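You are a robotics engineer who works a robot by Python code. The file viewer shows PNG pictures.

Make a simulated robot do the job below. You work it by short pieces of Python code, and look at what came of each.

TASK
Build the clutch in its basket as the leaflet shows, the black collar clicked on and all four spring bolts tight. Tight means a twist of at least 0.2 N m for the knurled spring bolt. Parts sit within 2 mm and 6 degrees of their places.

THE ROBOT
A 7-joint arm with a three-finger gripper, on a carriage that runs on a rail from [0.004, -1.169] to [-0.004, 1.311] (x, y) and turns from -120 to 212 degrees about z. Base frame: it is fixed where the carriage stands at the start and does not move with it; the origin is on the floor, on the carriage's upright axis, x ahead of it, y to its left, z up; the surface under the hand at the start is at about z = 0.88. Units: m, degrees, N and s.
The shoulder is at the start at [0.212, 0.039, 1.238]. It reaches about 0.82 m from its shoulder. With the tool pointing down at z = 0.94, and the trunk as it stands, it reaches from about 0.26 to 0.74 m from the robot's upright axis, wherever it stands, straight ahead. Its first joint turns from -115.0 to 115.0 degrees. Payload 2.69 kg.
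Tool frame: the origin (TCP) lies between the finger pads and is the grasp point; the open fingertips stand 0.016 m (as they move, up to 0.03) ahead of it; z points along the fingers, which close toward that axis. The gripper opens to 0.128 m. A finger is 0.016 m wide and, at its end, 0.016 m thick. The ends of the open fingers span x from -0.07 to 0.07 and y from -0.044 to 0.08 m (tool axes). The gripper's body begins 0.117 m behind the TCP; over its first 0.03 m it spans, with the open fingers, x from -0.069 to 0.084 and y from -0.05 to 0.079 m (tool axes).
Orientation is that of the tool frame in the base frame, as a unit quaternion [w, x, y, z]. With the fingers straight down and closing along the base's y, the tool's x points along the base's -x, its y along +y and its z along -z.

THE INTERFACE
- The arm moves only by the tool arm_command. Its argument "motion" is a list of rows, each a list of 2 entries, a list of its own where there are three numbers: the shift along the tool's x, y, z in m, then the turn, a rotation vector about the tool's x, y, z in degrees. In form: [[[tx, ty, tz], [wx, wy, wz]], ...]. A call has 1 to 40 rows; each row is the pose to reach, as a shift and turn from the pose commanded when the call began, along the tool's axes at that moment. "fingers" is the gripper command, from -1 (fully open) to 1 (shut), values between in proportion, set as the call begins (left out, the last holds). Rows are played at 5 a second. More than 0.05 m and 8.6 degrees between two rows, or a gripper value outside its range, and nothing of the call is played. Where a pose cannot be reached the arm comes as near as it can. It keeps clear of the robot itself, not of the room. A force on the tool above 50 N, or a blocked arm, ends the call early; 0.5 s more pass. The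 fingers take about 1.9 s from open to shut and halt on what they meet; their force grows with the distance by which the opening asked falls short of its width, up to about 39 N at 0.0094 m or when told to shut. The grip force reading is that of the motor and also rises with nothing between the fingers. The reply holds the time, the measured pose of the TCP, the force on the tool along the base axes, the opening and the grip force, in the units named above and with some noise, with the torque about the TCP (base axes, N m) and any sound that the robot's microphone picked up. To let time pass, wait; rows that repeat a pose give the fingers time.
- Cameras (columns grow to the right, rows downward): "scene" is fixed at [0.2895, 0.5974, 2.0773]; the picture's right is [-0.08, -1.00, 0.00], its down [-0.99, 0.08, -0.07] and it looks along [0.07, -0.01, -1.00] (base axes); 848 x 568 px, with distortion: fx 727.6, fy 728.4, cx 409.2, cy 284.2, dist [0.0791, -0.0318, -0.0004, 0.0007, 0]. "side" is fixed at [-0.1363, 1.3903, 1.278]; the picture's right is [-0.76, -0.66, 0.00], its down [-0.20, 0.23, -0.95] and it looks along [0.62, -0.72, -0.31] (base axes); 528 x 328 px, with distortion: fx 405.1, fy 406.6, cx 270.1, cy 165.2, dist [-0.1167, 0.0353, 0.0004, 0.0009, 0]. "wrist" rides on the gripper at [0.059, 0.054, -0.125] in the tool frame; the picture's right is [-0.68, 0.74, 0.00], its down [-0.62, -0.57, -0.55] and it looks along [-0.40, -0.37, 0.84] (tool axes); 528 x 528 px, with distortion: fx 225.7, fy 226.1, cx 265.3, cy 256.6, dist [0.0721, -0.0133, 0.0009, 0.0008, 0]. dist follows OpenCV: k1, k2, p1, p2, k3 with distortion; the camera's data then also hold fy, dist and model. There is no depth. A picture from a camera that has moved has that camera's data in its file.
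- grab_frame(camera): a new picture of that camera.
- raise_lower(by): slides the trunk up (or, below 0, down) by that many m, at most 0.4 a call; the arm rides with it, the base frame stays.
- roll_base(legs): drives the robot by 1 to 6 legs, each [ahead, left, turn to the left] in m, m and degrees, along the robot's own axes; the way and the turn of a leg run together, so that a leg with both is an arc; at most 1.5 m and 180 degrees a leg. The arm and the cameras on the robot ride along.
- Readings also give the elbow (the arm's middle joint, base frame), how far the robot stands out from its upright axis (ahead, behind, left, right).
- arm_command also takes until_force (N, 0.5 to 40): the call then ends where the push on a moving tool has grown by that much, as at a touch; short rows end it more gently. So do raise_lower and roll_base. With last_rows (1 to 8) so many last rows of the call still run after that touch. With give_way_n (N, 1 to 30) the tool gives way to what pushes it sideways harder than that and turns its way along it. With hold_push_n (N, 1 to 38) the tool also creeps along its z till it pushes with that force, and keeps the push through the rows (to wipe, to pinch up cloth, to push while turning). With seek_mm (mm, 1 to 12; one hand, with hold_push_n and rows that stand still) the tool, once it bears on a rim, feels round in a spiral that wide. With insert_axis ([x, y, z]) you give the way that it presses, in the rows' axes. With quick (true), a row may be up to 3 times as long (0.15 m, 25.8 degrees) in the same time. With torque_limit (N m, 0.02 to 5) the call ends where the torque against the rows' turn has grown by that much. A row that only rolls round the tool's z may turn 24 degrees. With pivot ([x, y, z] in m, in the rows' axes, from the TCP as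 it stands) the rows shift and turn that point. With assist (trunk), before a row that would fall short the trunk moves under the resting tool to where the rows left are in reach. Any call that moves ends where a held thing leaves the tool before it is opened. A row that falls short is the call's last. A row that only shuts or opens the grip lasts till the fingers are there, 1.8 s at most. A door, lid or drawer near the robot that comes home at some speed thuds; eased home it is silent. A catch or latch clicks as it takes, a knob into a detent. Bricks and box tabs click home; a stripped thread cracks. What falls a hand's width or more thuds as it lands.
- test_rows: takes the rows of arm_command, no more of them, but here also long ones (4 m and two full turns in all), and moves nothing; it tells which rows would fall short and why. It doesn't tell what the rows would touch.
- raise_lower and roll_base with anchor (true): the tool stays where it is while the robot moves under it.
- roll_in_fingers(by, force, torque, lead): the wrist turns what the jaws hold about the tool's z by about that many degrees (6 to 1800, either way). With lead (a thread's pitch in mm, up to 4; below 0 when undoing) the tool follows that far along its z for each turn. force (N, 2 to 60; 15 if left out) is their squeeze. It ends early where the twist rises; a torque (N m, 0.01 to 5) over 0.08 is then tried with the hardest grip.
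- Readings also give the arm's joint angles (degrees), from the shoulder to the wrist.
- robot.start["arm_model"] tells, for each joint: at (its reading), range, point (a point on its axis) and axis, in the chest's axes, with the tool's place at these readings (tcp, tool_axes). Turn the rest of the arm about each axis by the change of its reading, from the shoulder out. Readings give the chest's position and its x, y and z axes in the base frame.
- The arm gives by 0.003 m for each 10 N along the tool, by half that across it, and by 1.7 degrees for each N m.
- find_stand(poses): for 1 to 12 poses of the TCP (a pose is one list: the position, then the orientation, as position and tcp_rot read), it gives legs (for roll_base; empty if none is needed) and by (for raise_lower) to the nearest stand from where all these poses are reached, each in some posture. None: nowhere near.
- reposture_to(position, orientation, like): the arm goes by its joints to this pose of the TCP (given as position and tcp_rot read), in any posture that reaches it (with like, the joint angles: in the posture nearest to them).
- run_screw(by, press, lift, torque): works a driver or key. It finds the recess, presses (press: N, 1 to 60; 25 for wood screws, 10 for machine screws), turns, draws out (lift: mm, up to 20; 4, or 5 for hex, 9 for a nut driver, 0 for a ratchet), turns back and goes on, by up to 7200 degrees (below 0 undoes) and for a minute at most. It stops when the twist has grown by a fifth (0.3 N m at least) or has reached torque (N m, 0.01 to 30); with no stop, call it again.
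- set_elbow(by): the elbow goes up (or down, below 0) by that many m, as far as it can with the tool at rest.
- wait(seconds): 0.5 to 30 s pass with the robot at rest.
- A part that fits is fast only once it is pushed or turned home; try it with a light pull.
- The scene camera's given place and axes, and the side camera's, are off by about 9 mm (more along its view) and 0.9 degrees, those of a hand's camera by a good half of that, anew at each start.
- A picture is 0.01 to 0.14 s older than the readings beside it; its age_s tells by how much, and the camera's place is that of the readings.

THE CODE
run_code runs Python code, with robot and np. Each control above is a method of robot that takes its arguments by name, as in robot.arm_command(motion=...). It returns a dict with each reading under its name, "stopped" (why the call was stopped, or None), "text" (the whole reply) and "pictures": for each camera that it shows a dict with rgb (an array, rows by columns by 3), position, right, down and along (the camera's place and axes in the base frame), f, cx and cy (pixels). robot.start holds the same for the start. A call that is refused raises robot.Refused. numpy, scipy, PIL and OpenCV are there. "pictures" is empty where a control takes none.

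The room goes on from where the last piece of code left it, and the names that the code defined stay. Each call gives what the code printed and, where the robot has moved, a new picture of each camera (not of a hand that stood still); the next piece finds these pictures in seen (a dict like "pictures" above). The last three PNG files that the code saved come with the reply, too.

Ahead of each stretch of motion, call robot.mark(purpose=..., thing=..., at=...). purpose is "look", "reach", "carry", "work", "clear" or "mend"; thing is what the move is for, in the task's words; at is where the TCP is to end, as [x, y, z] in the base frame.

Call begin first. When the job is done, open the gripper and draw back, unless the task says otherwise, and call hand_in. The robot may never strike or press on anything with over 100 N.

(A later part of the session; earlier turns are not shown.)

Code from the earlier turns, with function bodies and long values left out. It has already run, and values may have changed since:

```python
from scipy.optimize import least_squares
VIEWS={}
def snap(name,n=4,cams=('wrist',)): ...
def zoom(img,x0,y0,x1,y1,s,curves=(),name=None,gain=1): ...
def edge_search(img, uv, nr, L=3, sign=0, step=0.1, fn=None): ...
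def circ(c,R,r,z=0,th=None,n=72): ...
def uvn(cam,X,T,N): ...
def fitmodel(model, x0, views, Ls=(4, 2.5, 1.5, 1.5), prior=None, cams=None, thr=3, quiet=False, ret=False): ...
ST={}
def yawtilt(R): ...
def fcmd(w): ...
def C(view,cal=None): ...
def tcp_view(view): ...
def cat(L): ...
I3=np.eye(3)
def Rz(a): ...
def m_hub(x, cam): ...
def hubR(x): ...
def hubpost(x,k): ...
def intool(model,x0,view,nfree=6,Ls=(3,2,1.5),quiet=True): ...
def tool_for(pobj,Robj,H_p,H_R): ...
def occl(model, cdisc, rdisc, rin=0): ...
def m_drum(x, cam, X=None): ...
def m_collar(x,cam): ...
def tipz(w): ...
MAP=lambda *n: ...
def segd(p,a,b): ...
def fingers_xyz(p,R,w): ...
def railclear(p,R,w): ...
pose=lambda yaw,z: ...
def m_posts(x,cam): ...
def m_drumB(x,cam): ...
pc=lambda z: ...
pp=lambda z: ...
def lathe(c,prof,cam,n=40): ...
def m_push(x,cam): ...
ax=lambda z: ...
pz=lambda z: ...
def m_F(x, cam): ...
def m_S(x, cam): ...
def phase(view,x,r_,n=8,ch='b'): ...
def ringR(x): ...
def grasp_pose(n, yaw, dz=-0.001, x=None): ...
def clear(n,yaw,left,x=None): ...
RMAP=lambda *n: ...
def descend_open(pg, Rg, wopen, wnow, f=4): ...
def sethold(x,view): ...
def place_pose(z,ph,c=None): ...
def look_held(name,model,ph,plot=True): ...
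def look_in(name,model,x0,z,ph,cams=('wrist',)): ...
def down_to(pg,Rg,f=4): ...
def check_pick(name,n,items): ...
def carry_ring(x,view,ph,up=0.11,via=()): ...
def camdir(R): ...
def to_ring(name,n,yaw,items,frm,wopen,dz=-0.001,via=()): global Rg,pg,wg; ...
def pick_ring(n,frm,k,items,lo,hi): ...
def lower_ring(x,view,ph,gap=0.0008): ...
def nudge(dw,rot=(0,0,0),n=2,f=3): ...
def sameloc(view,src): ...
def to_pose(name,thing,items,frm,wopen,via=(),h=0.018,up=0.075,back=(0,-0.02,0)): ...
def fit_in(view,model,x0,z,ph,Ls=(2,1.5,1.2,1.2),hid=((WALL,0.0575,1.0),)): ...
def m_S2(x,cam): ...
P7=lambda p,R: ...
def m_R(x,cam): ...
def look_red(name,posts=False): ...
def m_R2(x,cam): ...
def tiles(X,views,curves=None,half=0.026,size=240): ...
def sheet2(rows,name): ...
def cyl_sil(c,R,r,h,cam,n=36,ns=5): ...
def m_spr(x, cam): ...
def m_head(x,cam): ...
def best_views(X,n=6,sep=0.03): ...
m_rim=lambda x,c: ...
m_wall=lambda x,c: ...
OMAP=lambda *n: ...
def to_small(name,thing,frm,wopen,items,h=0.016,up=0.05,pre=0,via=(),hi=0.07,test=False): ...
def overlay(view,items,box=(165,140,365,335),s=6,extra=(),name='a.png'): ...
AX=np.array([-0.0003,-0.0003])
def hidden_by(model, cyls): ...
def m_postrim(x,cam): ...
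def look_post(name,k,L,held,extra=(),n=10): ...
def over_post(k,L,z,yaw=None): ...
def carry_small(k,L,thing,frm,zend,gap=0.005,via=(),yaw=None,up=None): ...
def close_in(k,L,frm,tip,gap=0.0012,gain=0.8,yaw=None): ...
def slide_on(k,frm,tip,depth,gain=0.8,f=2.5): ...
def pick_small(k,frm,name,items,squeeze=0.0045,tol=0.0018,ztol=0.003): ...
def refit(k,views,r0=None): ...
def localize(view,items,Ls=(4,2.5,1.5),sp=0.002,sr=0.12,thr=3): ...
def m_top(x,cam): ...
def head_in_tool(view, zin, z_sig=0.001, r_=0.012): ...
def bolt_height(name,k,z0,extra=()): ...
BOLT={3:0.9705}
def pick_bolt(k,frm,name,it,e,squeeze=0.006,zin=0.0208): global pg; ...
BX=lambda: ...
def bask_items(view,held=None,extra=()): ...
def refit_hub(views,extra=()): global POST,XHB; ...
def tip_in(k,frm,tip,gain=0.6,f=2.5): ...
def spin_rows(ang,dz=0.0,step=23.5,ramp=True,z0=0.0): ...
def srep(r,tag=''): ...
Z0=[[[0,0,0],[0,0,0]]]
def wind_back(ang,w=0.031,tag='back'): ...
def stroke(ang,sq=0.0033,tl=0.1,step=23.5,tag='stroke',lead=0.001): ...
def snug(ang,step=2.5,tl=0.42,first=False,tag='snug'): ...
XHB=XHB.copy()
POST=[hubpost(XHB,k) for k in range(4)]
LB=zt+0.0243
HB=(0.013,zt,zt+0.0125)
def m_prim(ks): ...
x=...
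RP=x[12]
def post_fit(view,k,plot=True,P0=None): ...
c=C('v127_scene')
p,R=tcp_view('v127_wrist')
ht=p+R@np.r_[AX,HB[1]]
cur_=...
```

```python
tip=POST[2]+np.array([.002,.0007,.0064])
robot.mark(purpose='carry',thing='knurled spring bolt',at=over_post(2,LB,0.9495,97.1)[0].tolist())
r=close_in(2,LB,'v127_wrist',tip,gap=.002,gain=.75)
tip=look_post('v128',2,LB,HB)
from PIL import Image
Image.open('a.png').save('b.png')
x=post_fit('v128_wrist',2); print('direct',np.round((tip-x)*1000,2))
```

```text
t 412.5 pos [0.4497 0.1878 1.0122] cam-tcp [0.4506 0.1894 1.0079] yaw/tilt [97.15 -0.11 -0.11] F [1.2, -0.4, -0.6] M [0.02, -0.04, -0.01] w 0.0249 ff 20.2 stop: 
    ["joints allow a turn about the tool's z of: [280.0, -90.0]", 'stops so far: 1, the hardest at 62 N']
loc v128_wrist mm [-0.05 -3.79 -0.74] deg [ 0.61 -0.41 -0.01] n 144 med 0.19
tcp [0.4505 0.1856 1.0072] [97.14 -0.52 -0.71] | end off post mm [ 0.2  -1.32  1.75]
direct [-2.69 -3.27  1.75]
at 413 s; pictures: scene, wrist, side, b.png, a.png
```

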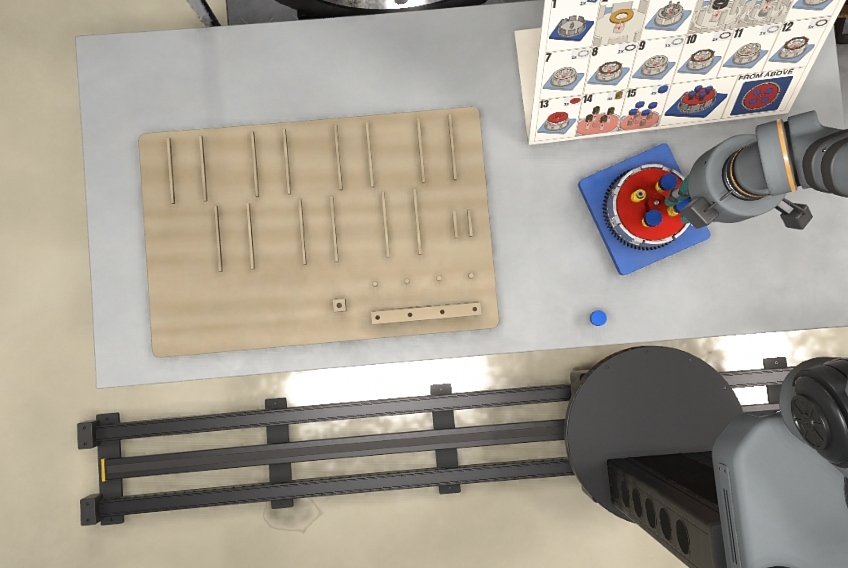

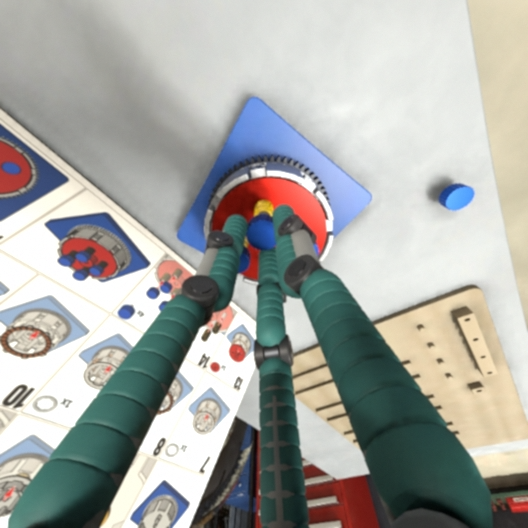

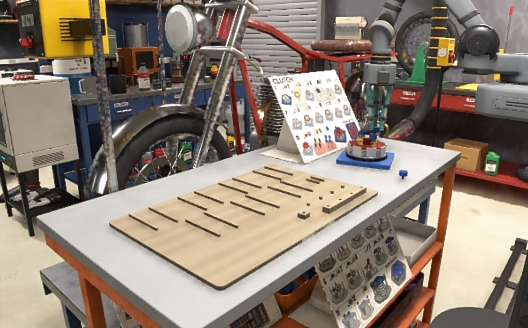

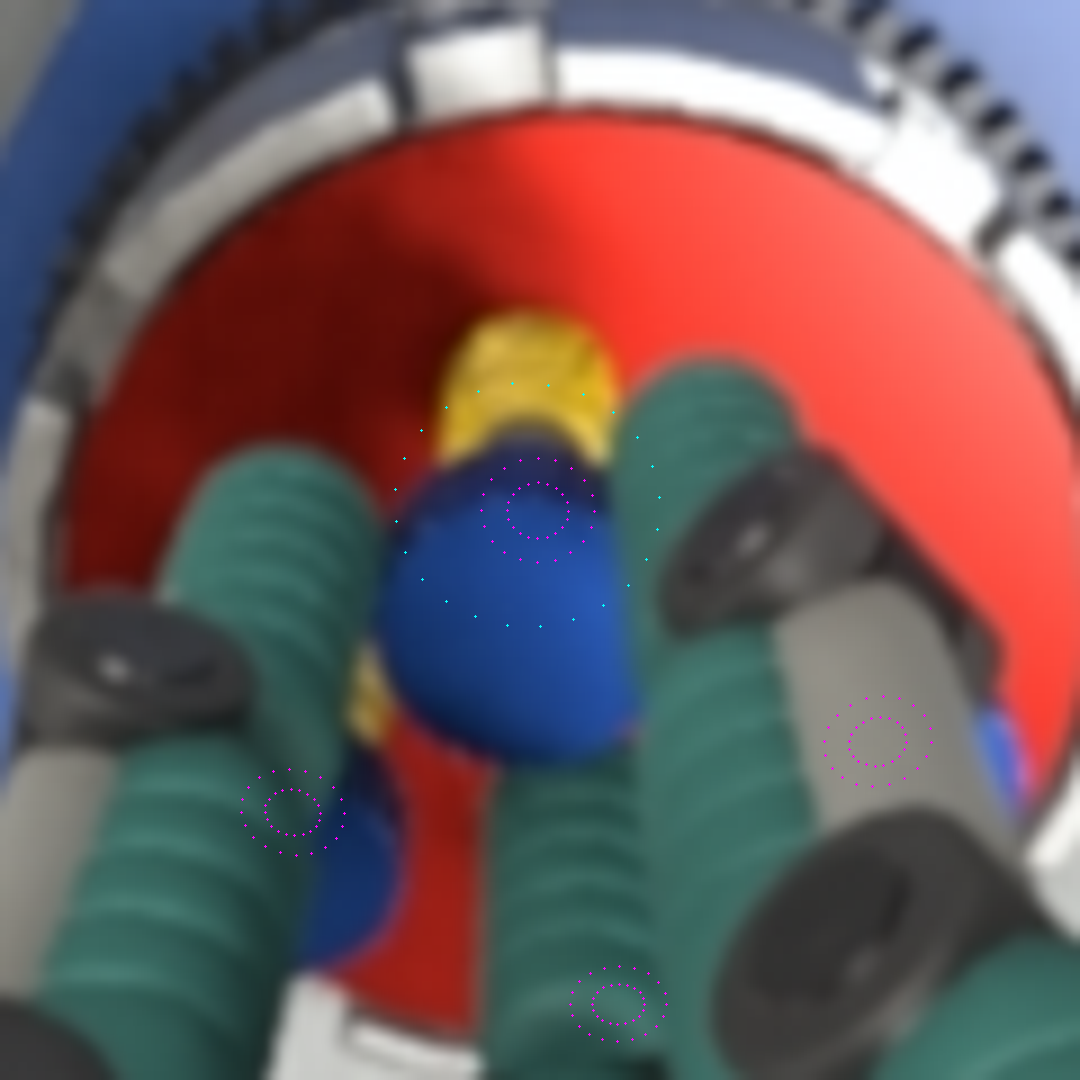

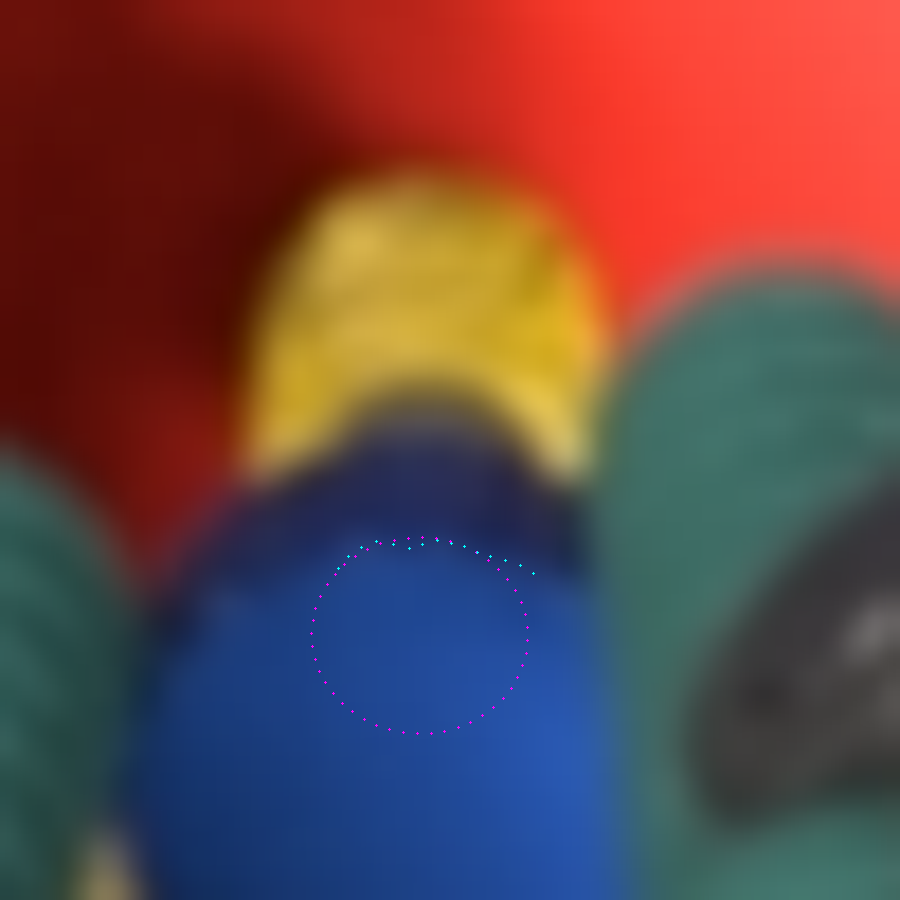

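```python
for sr in (0.02,0.05,0.12):
    v='v128_wrist'; localize(v,bask_items(v,HB,()),sr=sr); p,R=tcp_view(v); t_=p+R@np.r_[AX,LB]; print(sr,np.round((t_-POST[2])*1000,2),np.round(yawtilt(R),2))
```

```text
loc v128_wrist mm [ 0.54 -2.85 -0.57] deg [ 0. -0. -0.] n 143 med 0.31
0.02 [ 0.46 -0.88  1.92] [97.15 -0.11 -0.11]
loc v128_wrist mm [ 0.59 -3.94 -0.81] deg [ 0.68 -0.02  0.  ] n 144 med 0.22
0.05 [ 0.53 -1.41  1.68] [97.15 -0.13 -0.79]
loc v128_wrist mm [-0.05 -3.79 -0.74] deg [ 0.61 -0.41 -0.01] n 144 med 0.19
0.12 [ 0.2  -1.32  1.75] [97.14 -0.52 -0.71]
at 413 s; pictures: none, as the robot has not moved
```

```python
tip=POST[2]+np.array([.0003,-.0007,.0018])
z0=ST['pm'][2]
r=tip_in(2,'v128_wrist',tip)
print('sank',1000*(z0-ST['pm'][2]))
tip=look_post('v129',2,LB,HB)
```

```text
t 415.1 pos [0.449  0.1885 0.9997] cam-tcp [0.4502 0.1882 0.9962] yaw/tilt [97.07  0.2  -0.18] F [0.1, 0.6, -0.7] M [0.0, 0.08, -0.02] w 0.0249 ff 20.4 stop: stopped in row 10: the force on the tool changed by as much 
    ["joints allow a turn about the tool's z of: [280.0, -90.0]", 'stops so far: 1, the hardest at 62 N']
sank 12.499999999999956
loc v129_wrist mm [-0.22 -2.3  -0.71] deg [ 0.64 -0.62 -0.  ] n 135 med 0.18
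tcp [0.4499 0.1859 0.9955] [97.07 -0.42 -0.81] | end off post mm [-0.46 -0.96 -9.88]
at 415 s; pictures: scene, wrist, side, a.png
```

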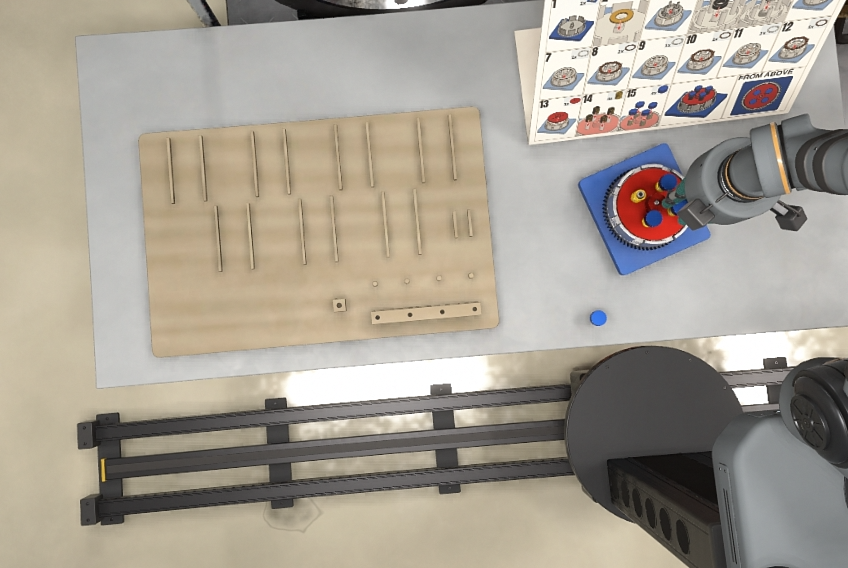

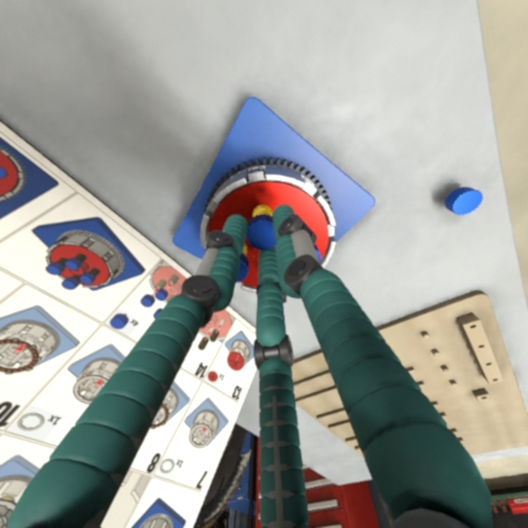

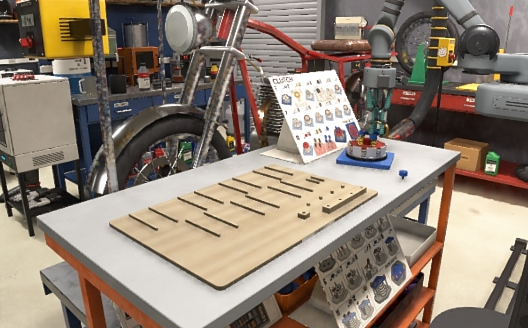

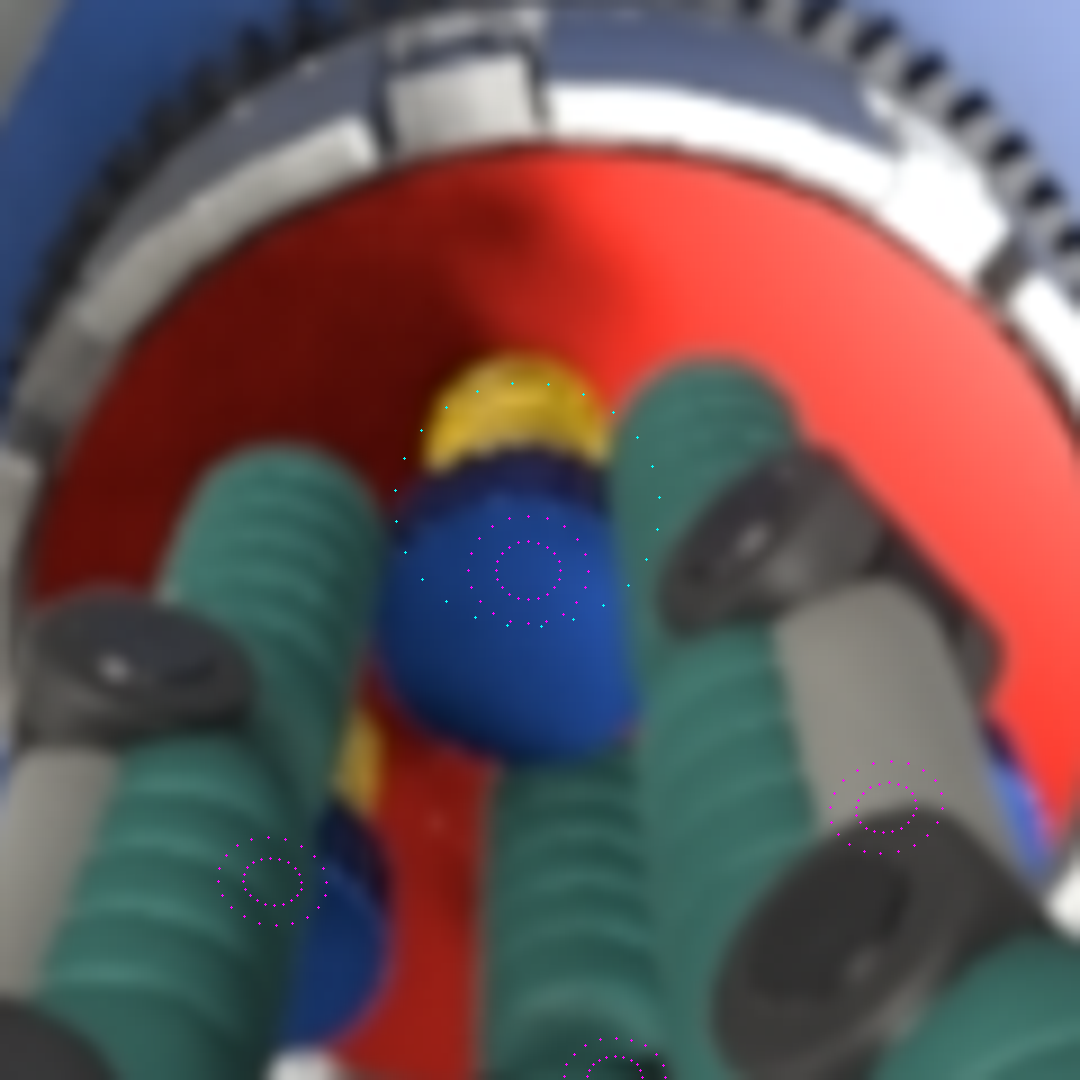

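```python
print(AX)
robot.mark(purpose='work',thing='knurled spring bolt',at=(ST['pm']-[0,0,0.003]).tolist())
r=robot.arm_command(motion=spin_rows(247.5,0.0009),torque_limit=0.12); srep(r,'s1')
x=bolt_height('v130',2,0.9725,extra=[(POST[j][:2],0.013,0.958,0.9704) for j in (1,3)])
```

```text
[-0.0003 -0.0003]
s1 t 417.9 yaw -150.3 tilt [-0.07  0.2 ] p [0.4509 0.1876 0.9975] F [0.6, 0.8, -0.1] M [0.02, -0.02, 0.02] w 0.0249 ff 20.5 q [-71.8, 70.4, 37.6, 115.1, -8.2, 31.5, 144.2] stop: None []
loc v130_wrist mm [ 0.74 -0.67 -2.2 ] deg [ 0.16 -0.08  0.26] n 161 med 0.28
tcp [0.4516 0.187  0.9953] [-150.08   -0.15    0.04] axis off post mm [ 0.28 -0.78] | head top z 0.9732 off [-0.01 -0.49] in tool z 0.0221
at 418 s; pictures: scene, wrist, side, a.png
```

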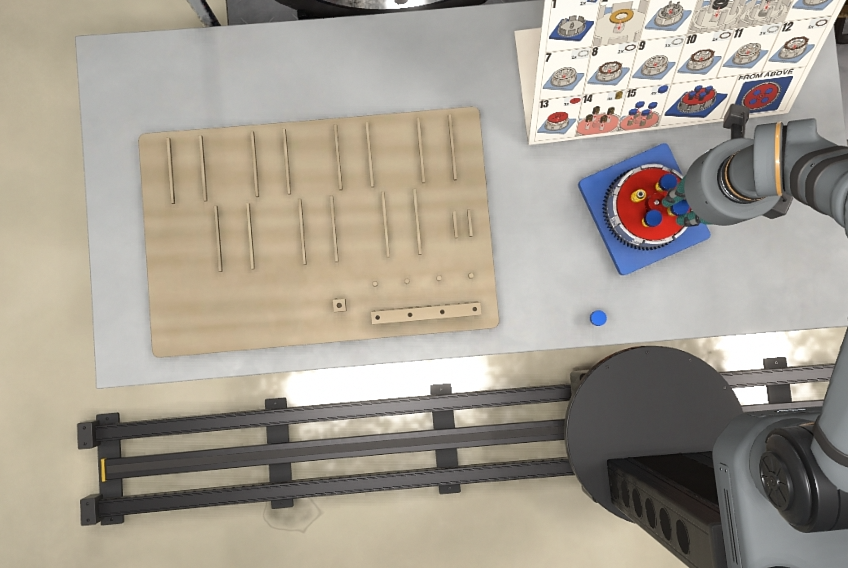

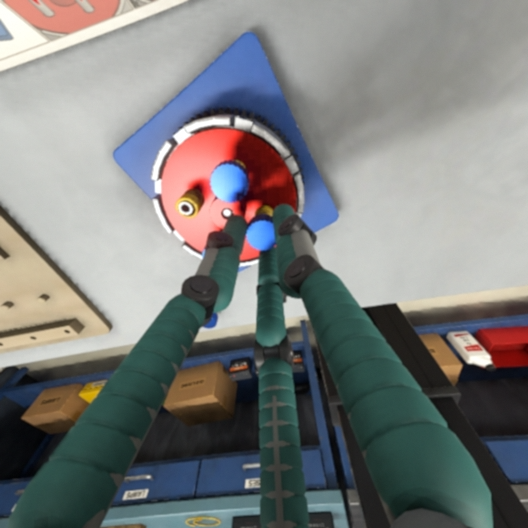

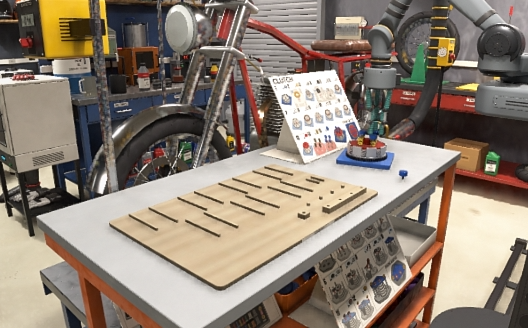

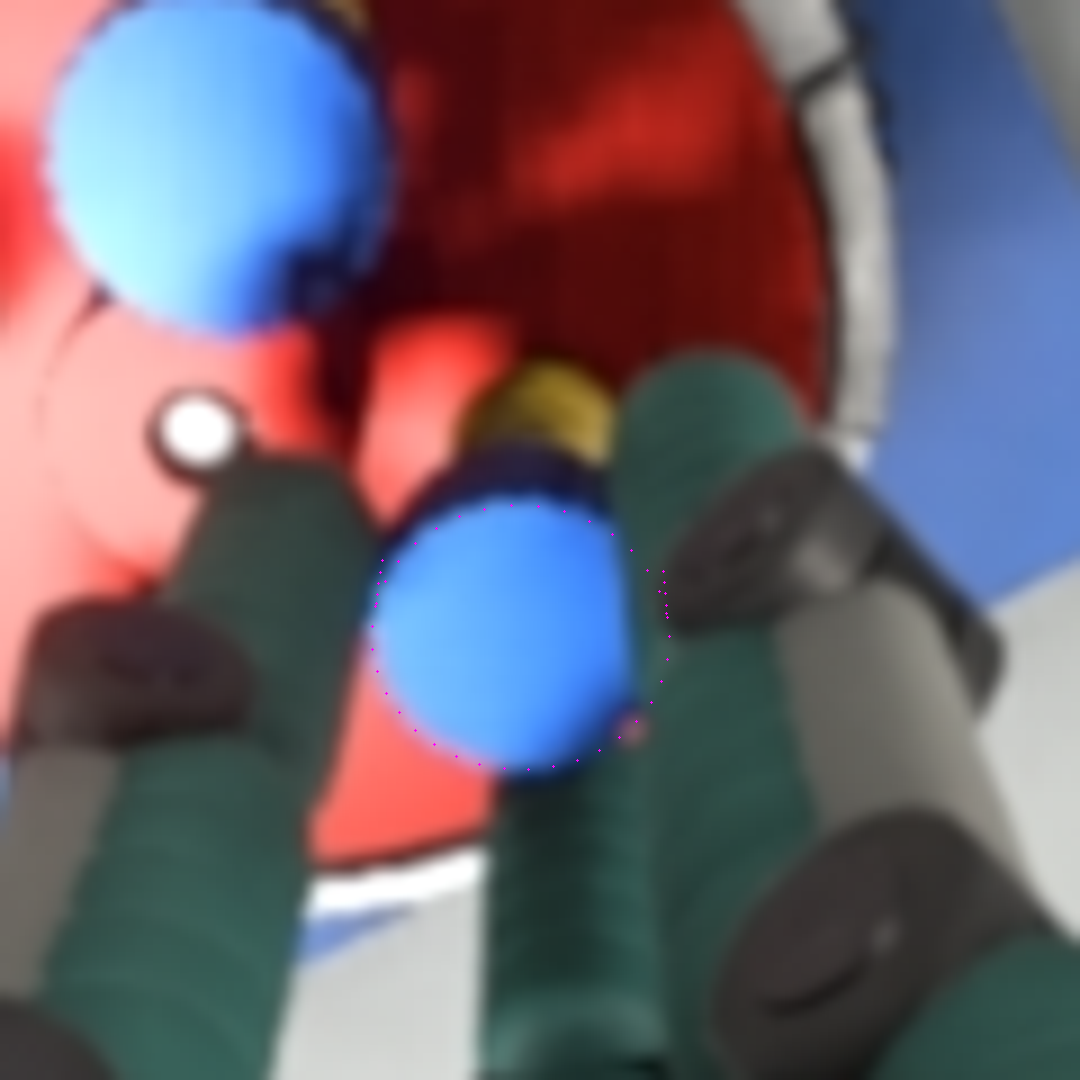

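```python
print(Z0)
def wind_back2(ang,w=0.031,lift=0.011,dz=0.0,dxy=(0,0),tag='back',do=True):
    # open, rise while starting the turn back, roll, sink while ending it; dxy: world shift at the end
    mid=ang-2*12.0; n=int(np.ceil(mid/23.0+0.6)); ww=np.ones(n); ww[0]=ww[-1]=0.7; s=np.cumsum(ww)/ww.sum()
    d=ST['R'].T@np.r_[dxy,0]
    rows=Z0+[[[0,0,-lift*0.55],[0,0,-4.0]],[[0,0,-lift],[0,0,-12.0]]]+[[[0,0,-lift],[0,0,-12.0-mid*a]] for a in s]
    rows+=[[[d[0]*0.8,d[1]*0.8,-lift*0.55],[0,0,-ang+4.0]],[[d[0],d[1],dz],[0,0,-ang]]]
    if not do: return rows
    r=robot.arm_command(motion=rows,fingers=fcmd(w)); srep(r,tag); return r
rows=wind_back2(247.5,do=False); print(np.round(np.array(rows).reshape(-1,6),4)); print(robot.test_rows(motion=rows)['text'])
r=wind_back2(247.5)
NB=lambda k:[(POST[j][:2],0.013,0.958,0.9704) for j in BOLT if j!=k]
x=bolt_height('v131',2,0.9728,extra=NB(2))
```

```text
[[[0, 0, 0], [0, 0, 0]]]
[[   0.        0.        0.        0.        0.        0.    ]
 [   0.        0.       -0.006     0.        0.       -4.    ]
 [   0.        0.       -0.011     0.        0.      -12.    ]
 [   0.        0.       -0.011     0.        0.      -27.0433]
 [   0.        0.       -0.011     0.        0.      -48.5337]
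 [   0.        0.       -0.011     0.        0.      -70.024 ]
 [   0.        0.       -0.011     0.        0.      -91.5144]
 [   0.        0.       -0.011     0.        0.     -113.0048]
 [   0.        0.       -0.011     0.        0.     -134.4952]
 [   0.        0.       -0.011     0.        0.     -155.9856]
 [   0.        0.       -0.011     0.        0.     -177.476 ]
 [   0.        0.       -0.011     0.        0.     -198.9663]
 [   0.        0.       -0.011     0.        0.     -220.4567]
 [   0.        0.       -0.011     0.        0.     -235.5   ]
 [   0.        0.       -0.006     0.        0.     -243.5   ]
 [   0.        0.        0.        0.        0.     -247.5   ]]
every row is in reach
back t 421.7 yaw 97.5 tilt [-0.22 -0.32] p [0.4503 0.1877 0.9961] F [0.0, 0.5, -0.3] M [0.03, 0.02, -0.02] w 0.0307 ff 0.1 q [-40.7, 29.5, 30.4, 132.9, -4.4, 18.9, -91.0] stop: None []
loc v131_wrist mm [-0.11 -1.89 -0.97] deg [ 0.71 -0.42  0.01] n 136 med 0.19
tcp [0.4502 0.1858 0.9952] [97.49 -0.64 -1.03] axis off post mm [-0.24 -1.22] | head top z 0.9714 off [ 0.02 -1.  ] in tool z 0.0238
at 422 s; pictures: scene, wrist, side, a.png
```

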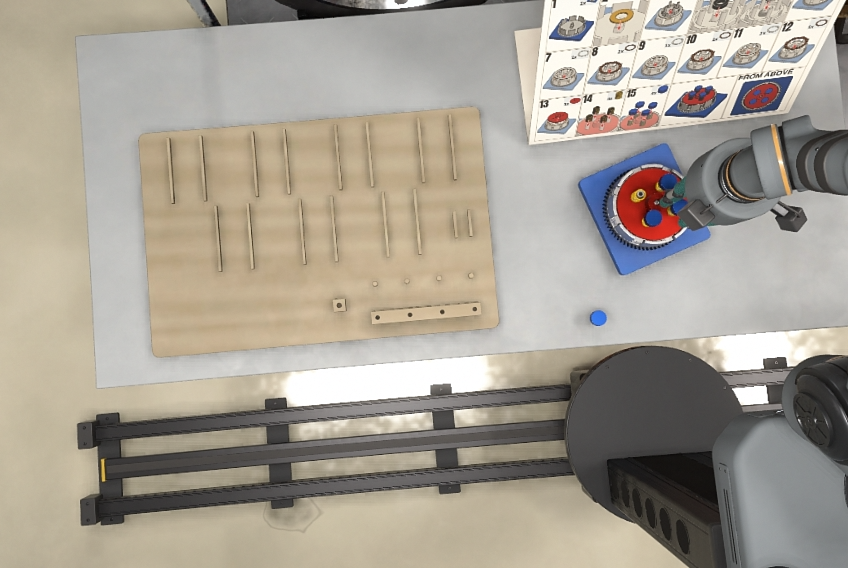

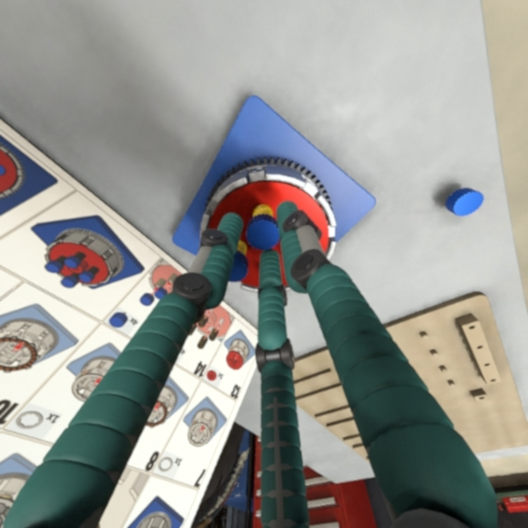

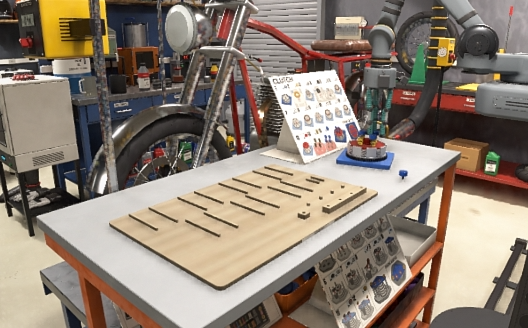

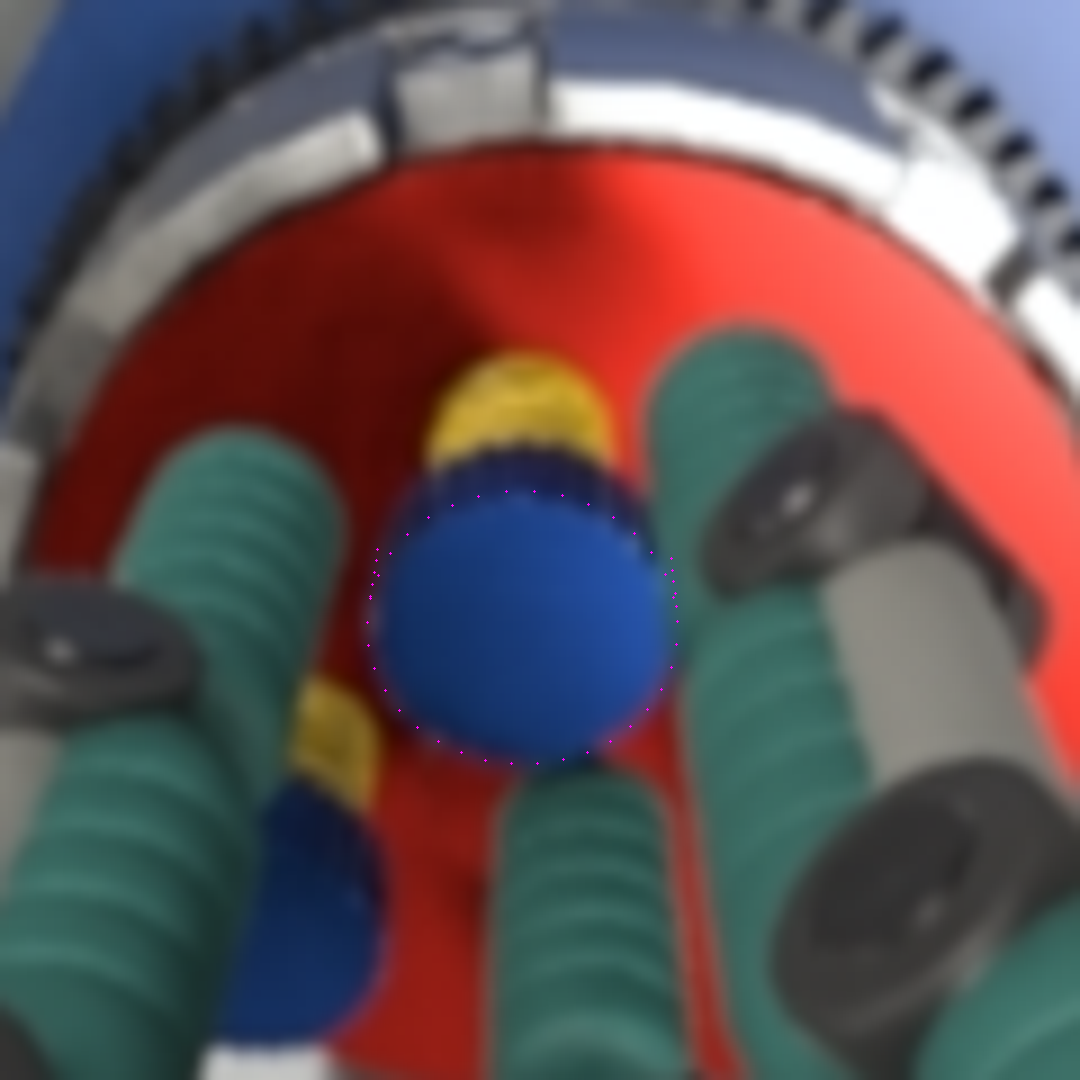

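```python
TOT=247.5
def ok(r,fmax=6): return (not r['stopped']) and np.linalg.norm(r['contact_force'])<fmax
r=stroke(247.5,tag='s2')
if ok(r):
    TOT+=247.5; r=wind_back2(247.5)
    if ok(r,2.5):
        r=stroke(247.5,tag='s3')
        if ok(r):
            TOT+=247.5; r=wind_back2(247.5)
print(TOT)
x=bolt_height('v132',2,0.9715,extra=NB(2))
```

```text
s2 t 425.3 yaw -150.4 tilt [0.12 0.01] p [0.4506 0.1879 0.9967] F [-0.4, -0.6, -0.4] M [0.0, 0.03, 0.01] w 0.0248 ff 12.2 q [-69.4, 67.7, 36.6, 116.6, -7.8, 31.0, 144.5] stop: None []
back t 429.2 yaw 97.1 tilt [-0.21 -0.19] p [0.4488 0.1879 0.9971] F [-0.1, 0.6, 0.2] M [0.0, -0.01, 0.02] w 0.0314 ff 0.2 q [-42.0, 31.2, 30.8, 132.5, -4.6, 19.0, -90.9] stop: None []
s3 t 432.4 yaw -150.5 tilt [0.05 0.27] p [0.4498 0.1866 0.9946] F [0.4, 0.1, 0.4] M [-0.02, 0.02, 0.04] w 0.0248 ff 11.4 q [-70.4, 68.8, 37.3, 115.9, -8.0, 31.0, 144.7] stop: None []
back t 436.3 yaw 97.1 tilt [ 0.07 -0.05] p [0.4502 0.188  0.9951] F [0.0, 0.2, 0.9] M [0.01, 0.02, -0.02] w 0.0313 ff 0.0 q [-43.2, 33.0, 31.4, 131.6, -5.3, 19.6, -91.3] stop: None []
742.5
loc v132_wrist mm [ 0.65 -2.41 -1.61] deg [ 0.7  -0.5   0.03] n 131 med 0.19
tcp [0.4509 0.1855 0.9935] [97.15 -0.44 -0.75] axis off post mm [ 0.3  -1.64] | head top z 0.9719 off [ 0.01 -1.57] in tool z 0.0216
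at 436 s; pictures: scene, wrist, side, a.png
```

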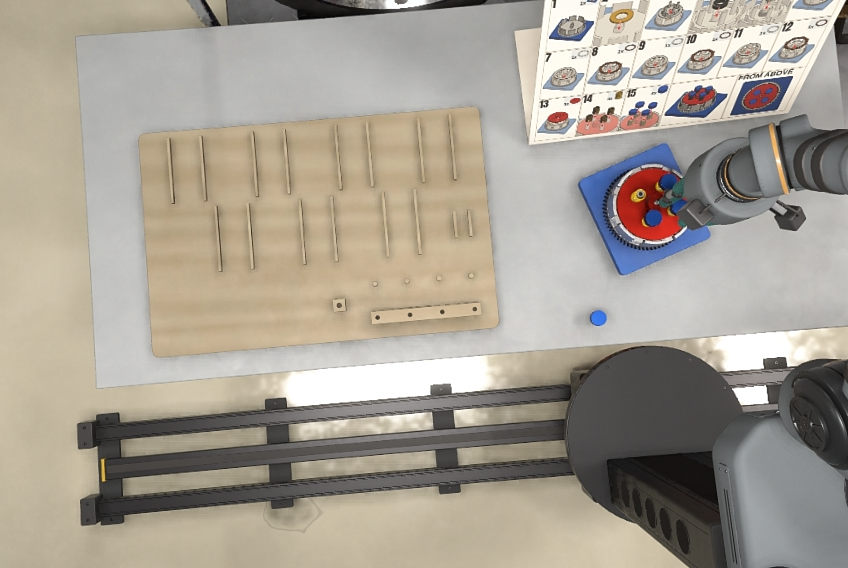

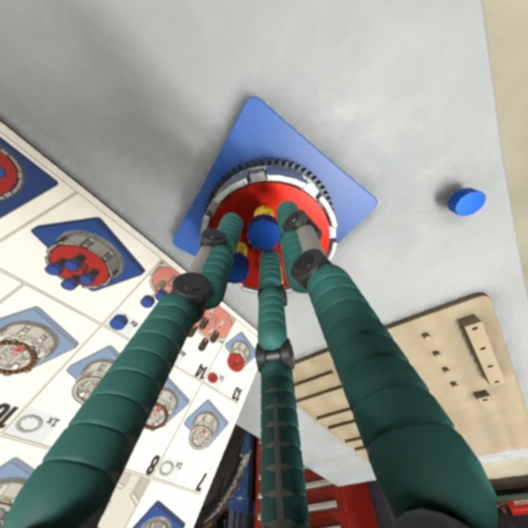

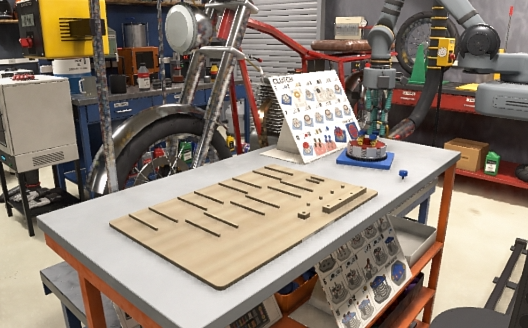

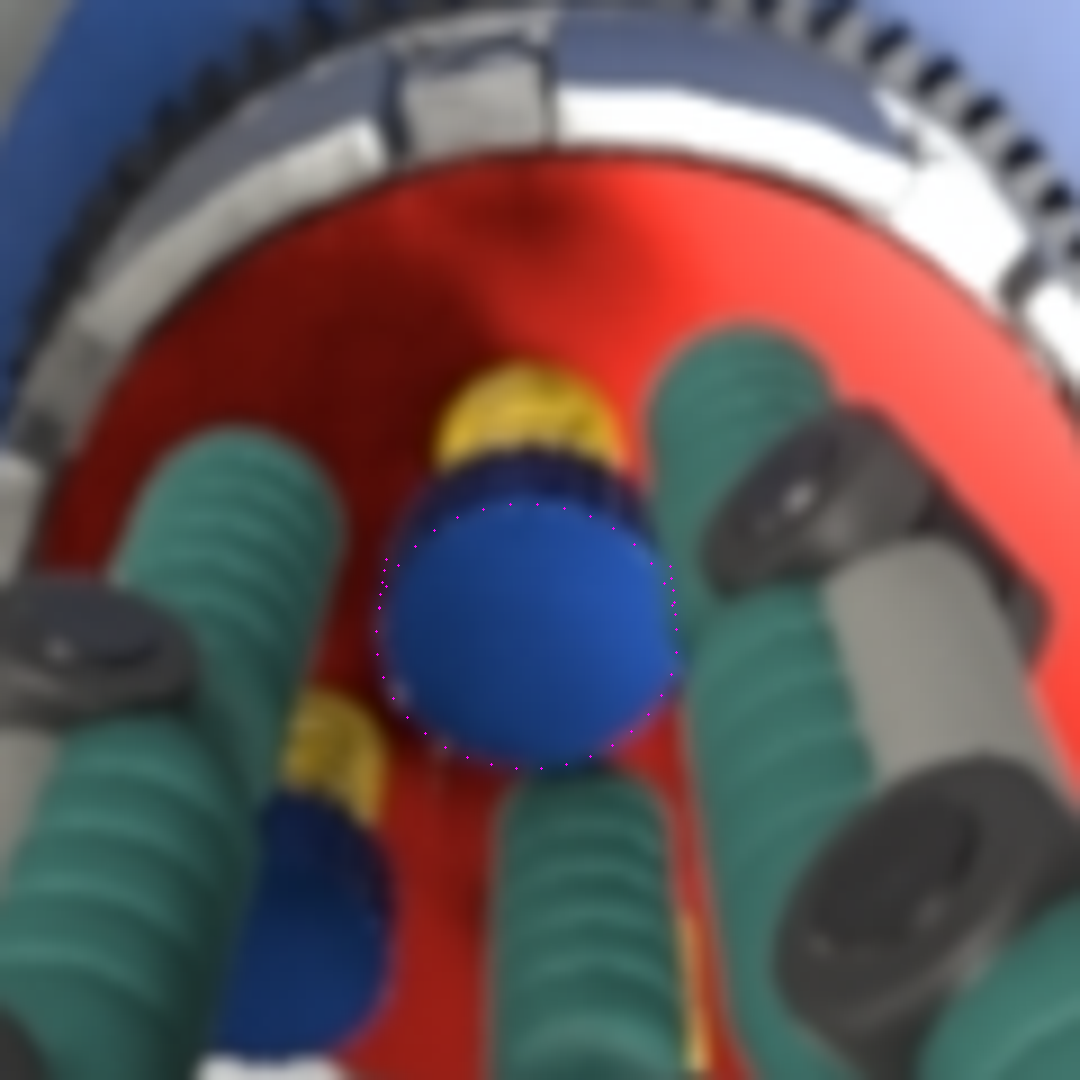

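```python
r=stroke(247.5,sq=0.0045,tl=0.19,tag='s4')
print(r['text'])
```

```text
s4 t 439.7 yaw -150.2 tilt [0.12 0.05] p [0.4504 0.1872 0.9948] F [0.0, 0.4, 0.2] M [-0.02, 0.01, 0.06] w 0.0249 ff 15.0 q [-71.2, 69.8, 37.9, 115.4, -7.7, 30.9, 144.0] stop: None []
time: 439.7
position: [0.4498, 0.188, 0.9966]
tcp_rot: [0.0, 0.966, 0.258, 0.001]
contact_force: [0.0, 0.4, 0.2]
moment: [-0.02, 0.01, 0.06]
width: 0.0249
finger_force: 15.0
joint angles: [-71.2, 69.8, 37.9, 115.4, -7.7, 30.9, 144.0]
elbow: [0.3158, 0.1812, 1.4682]
joints allow a turn about the tool's z of: [30.0, -340.0]
trunk travel left (down, up): [-0.879, 0.111]
robot x, y, heading: [0.0019, 0.0286, 0.4]
stands out: [0.555, 0.218, 1.495, 1.407]
chest position: [0.0004, 0.0279, 1.2651]
chest axes: [[1.0, 0.0089, 0.0], [-0.0089, 1.0, -0.0001], [0.0, 0.0001, 1.0]]
stops so far: 1, the hardest at 62 N
at 440 s; pictures: scene, wrist, side
```

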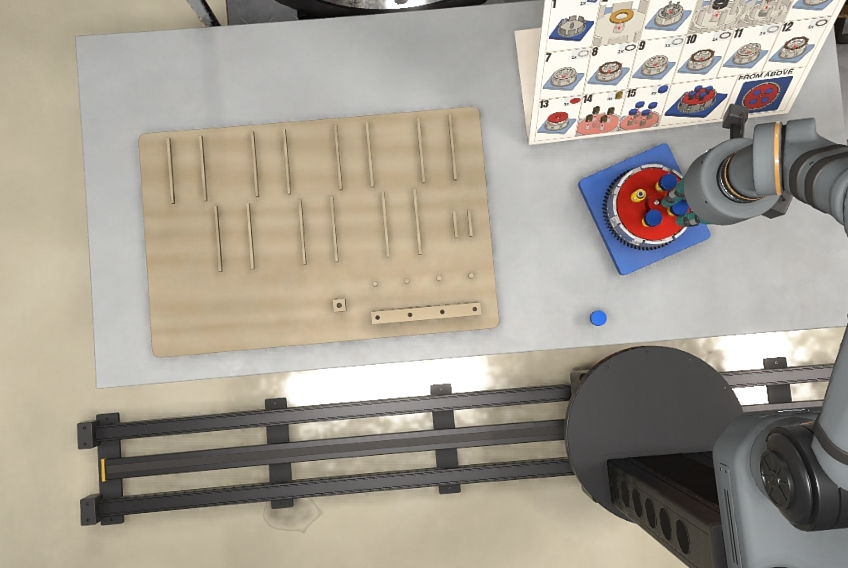

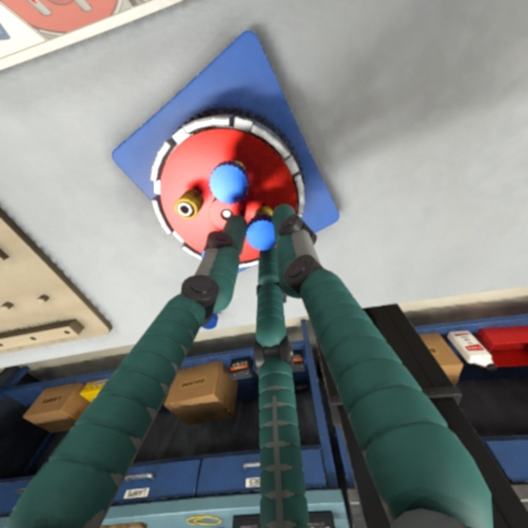

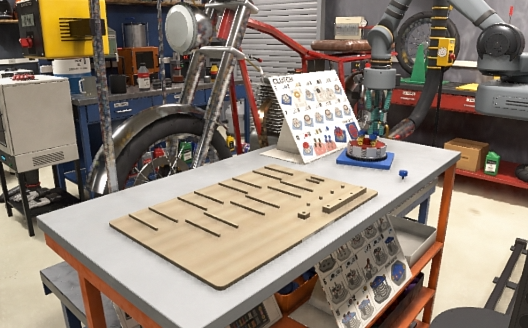

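```python
TOT=990
r=wind_back2(247.5)
if ok(r,2.5):
    y0=yawtilt(ST['R'])[0]
    angs=np.r_[8,22,38,54,68,79,88,95,101,106,110,113.5,117,120,123,126,129,132,135,138]
    rows=Z0+[[[0,0,0.001*a/360],[0,0,float(a)]] for a in angs]
    r=robot.arm_command(motion=rows,fingers=fcmd(0.0244-0.0095),torque_limit=0.30); srep(r,'s5')
    print('turned',(y0-yawtilt(ST['R'])[0])%360)
```

```text
back t 443.6 yaw 97.1 tilt [ 0.01 -0.3 ] p [0.4503 0.1878 0.9948] F [0.1, 0.3, -0.2] M [-0.01, -0.02, 0.0] w 0.0304 ff 0.1 q [-41.6, 30.8, 31.0, 132.1, -4.7, 19.5, -91.2] stop: None []
s5 t 448.2 yaw -28.8 tilt [-0.34 -0.04] p [0.4499 0.1893 0.9953] F [1.8, -0.8, 0.2] M [-0.01, -0.03, -0.09] w 0.0248 ff 33.1 q [-59.1, 54.9, 34.3, 123.5, -6.7, 25.6, 27.0] stop: stopped in row 19: the torque grew by the amount asked; the commanded pose is now the measured one []
turned 125.95180989168158
at 448 s; pictures: scene, wrist, side
```

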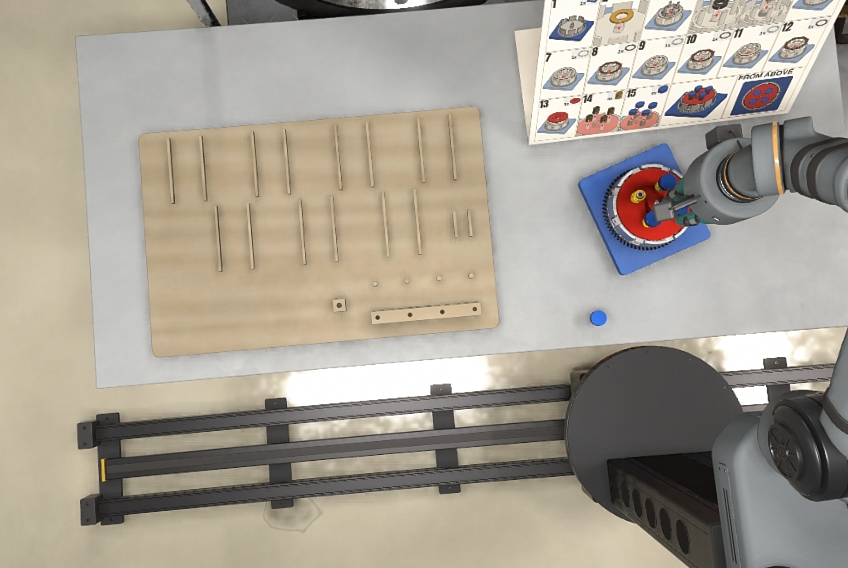

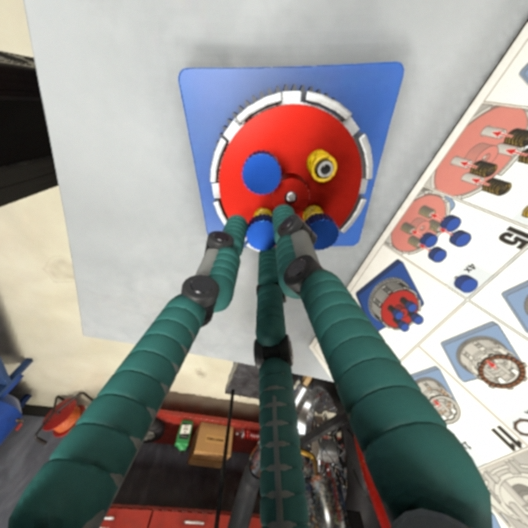

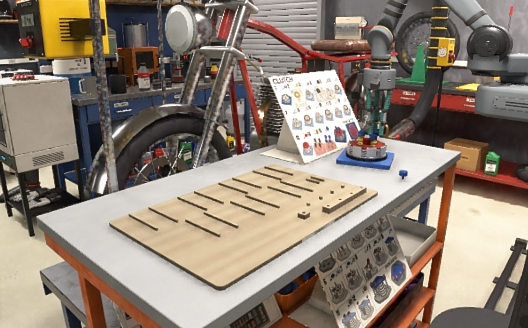

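```python
y0=yawtilt(ST['R'])[0]
r=robot.arm_command(motion=[[[0,0,0],[0,0,a]] for a in (1.5,3,3,3)],torque_limit=0.55); srep(r,'check')
print('turned',(y0-yawtilt(ST['R'])[0]))
print([robot.grab_frame(camera='wrist').get('moment') for i in range(5)])
```

```text
check t 449.0 yaw -30.8 tilt [-0.24  0.09] p [0.4503 0.1885 0.9936] F [-0.3, 0.2, 0.0] M [-0.03, 0.04, 0.39] w 0.0248 ff 33.4 q [-59.3, 55.1, 34.3, 123.4, -6.6, 25.7, 29.0] stop: None []
turned 1.9897657483284767
[None, None, None, None, None]
at 449 s; pictures: scene, wrist, side
```

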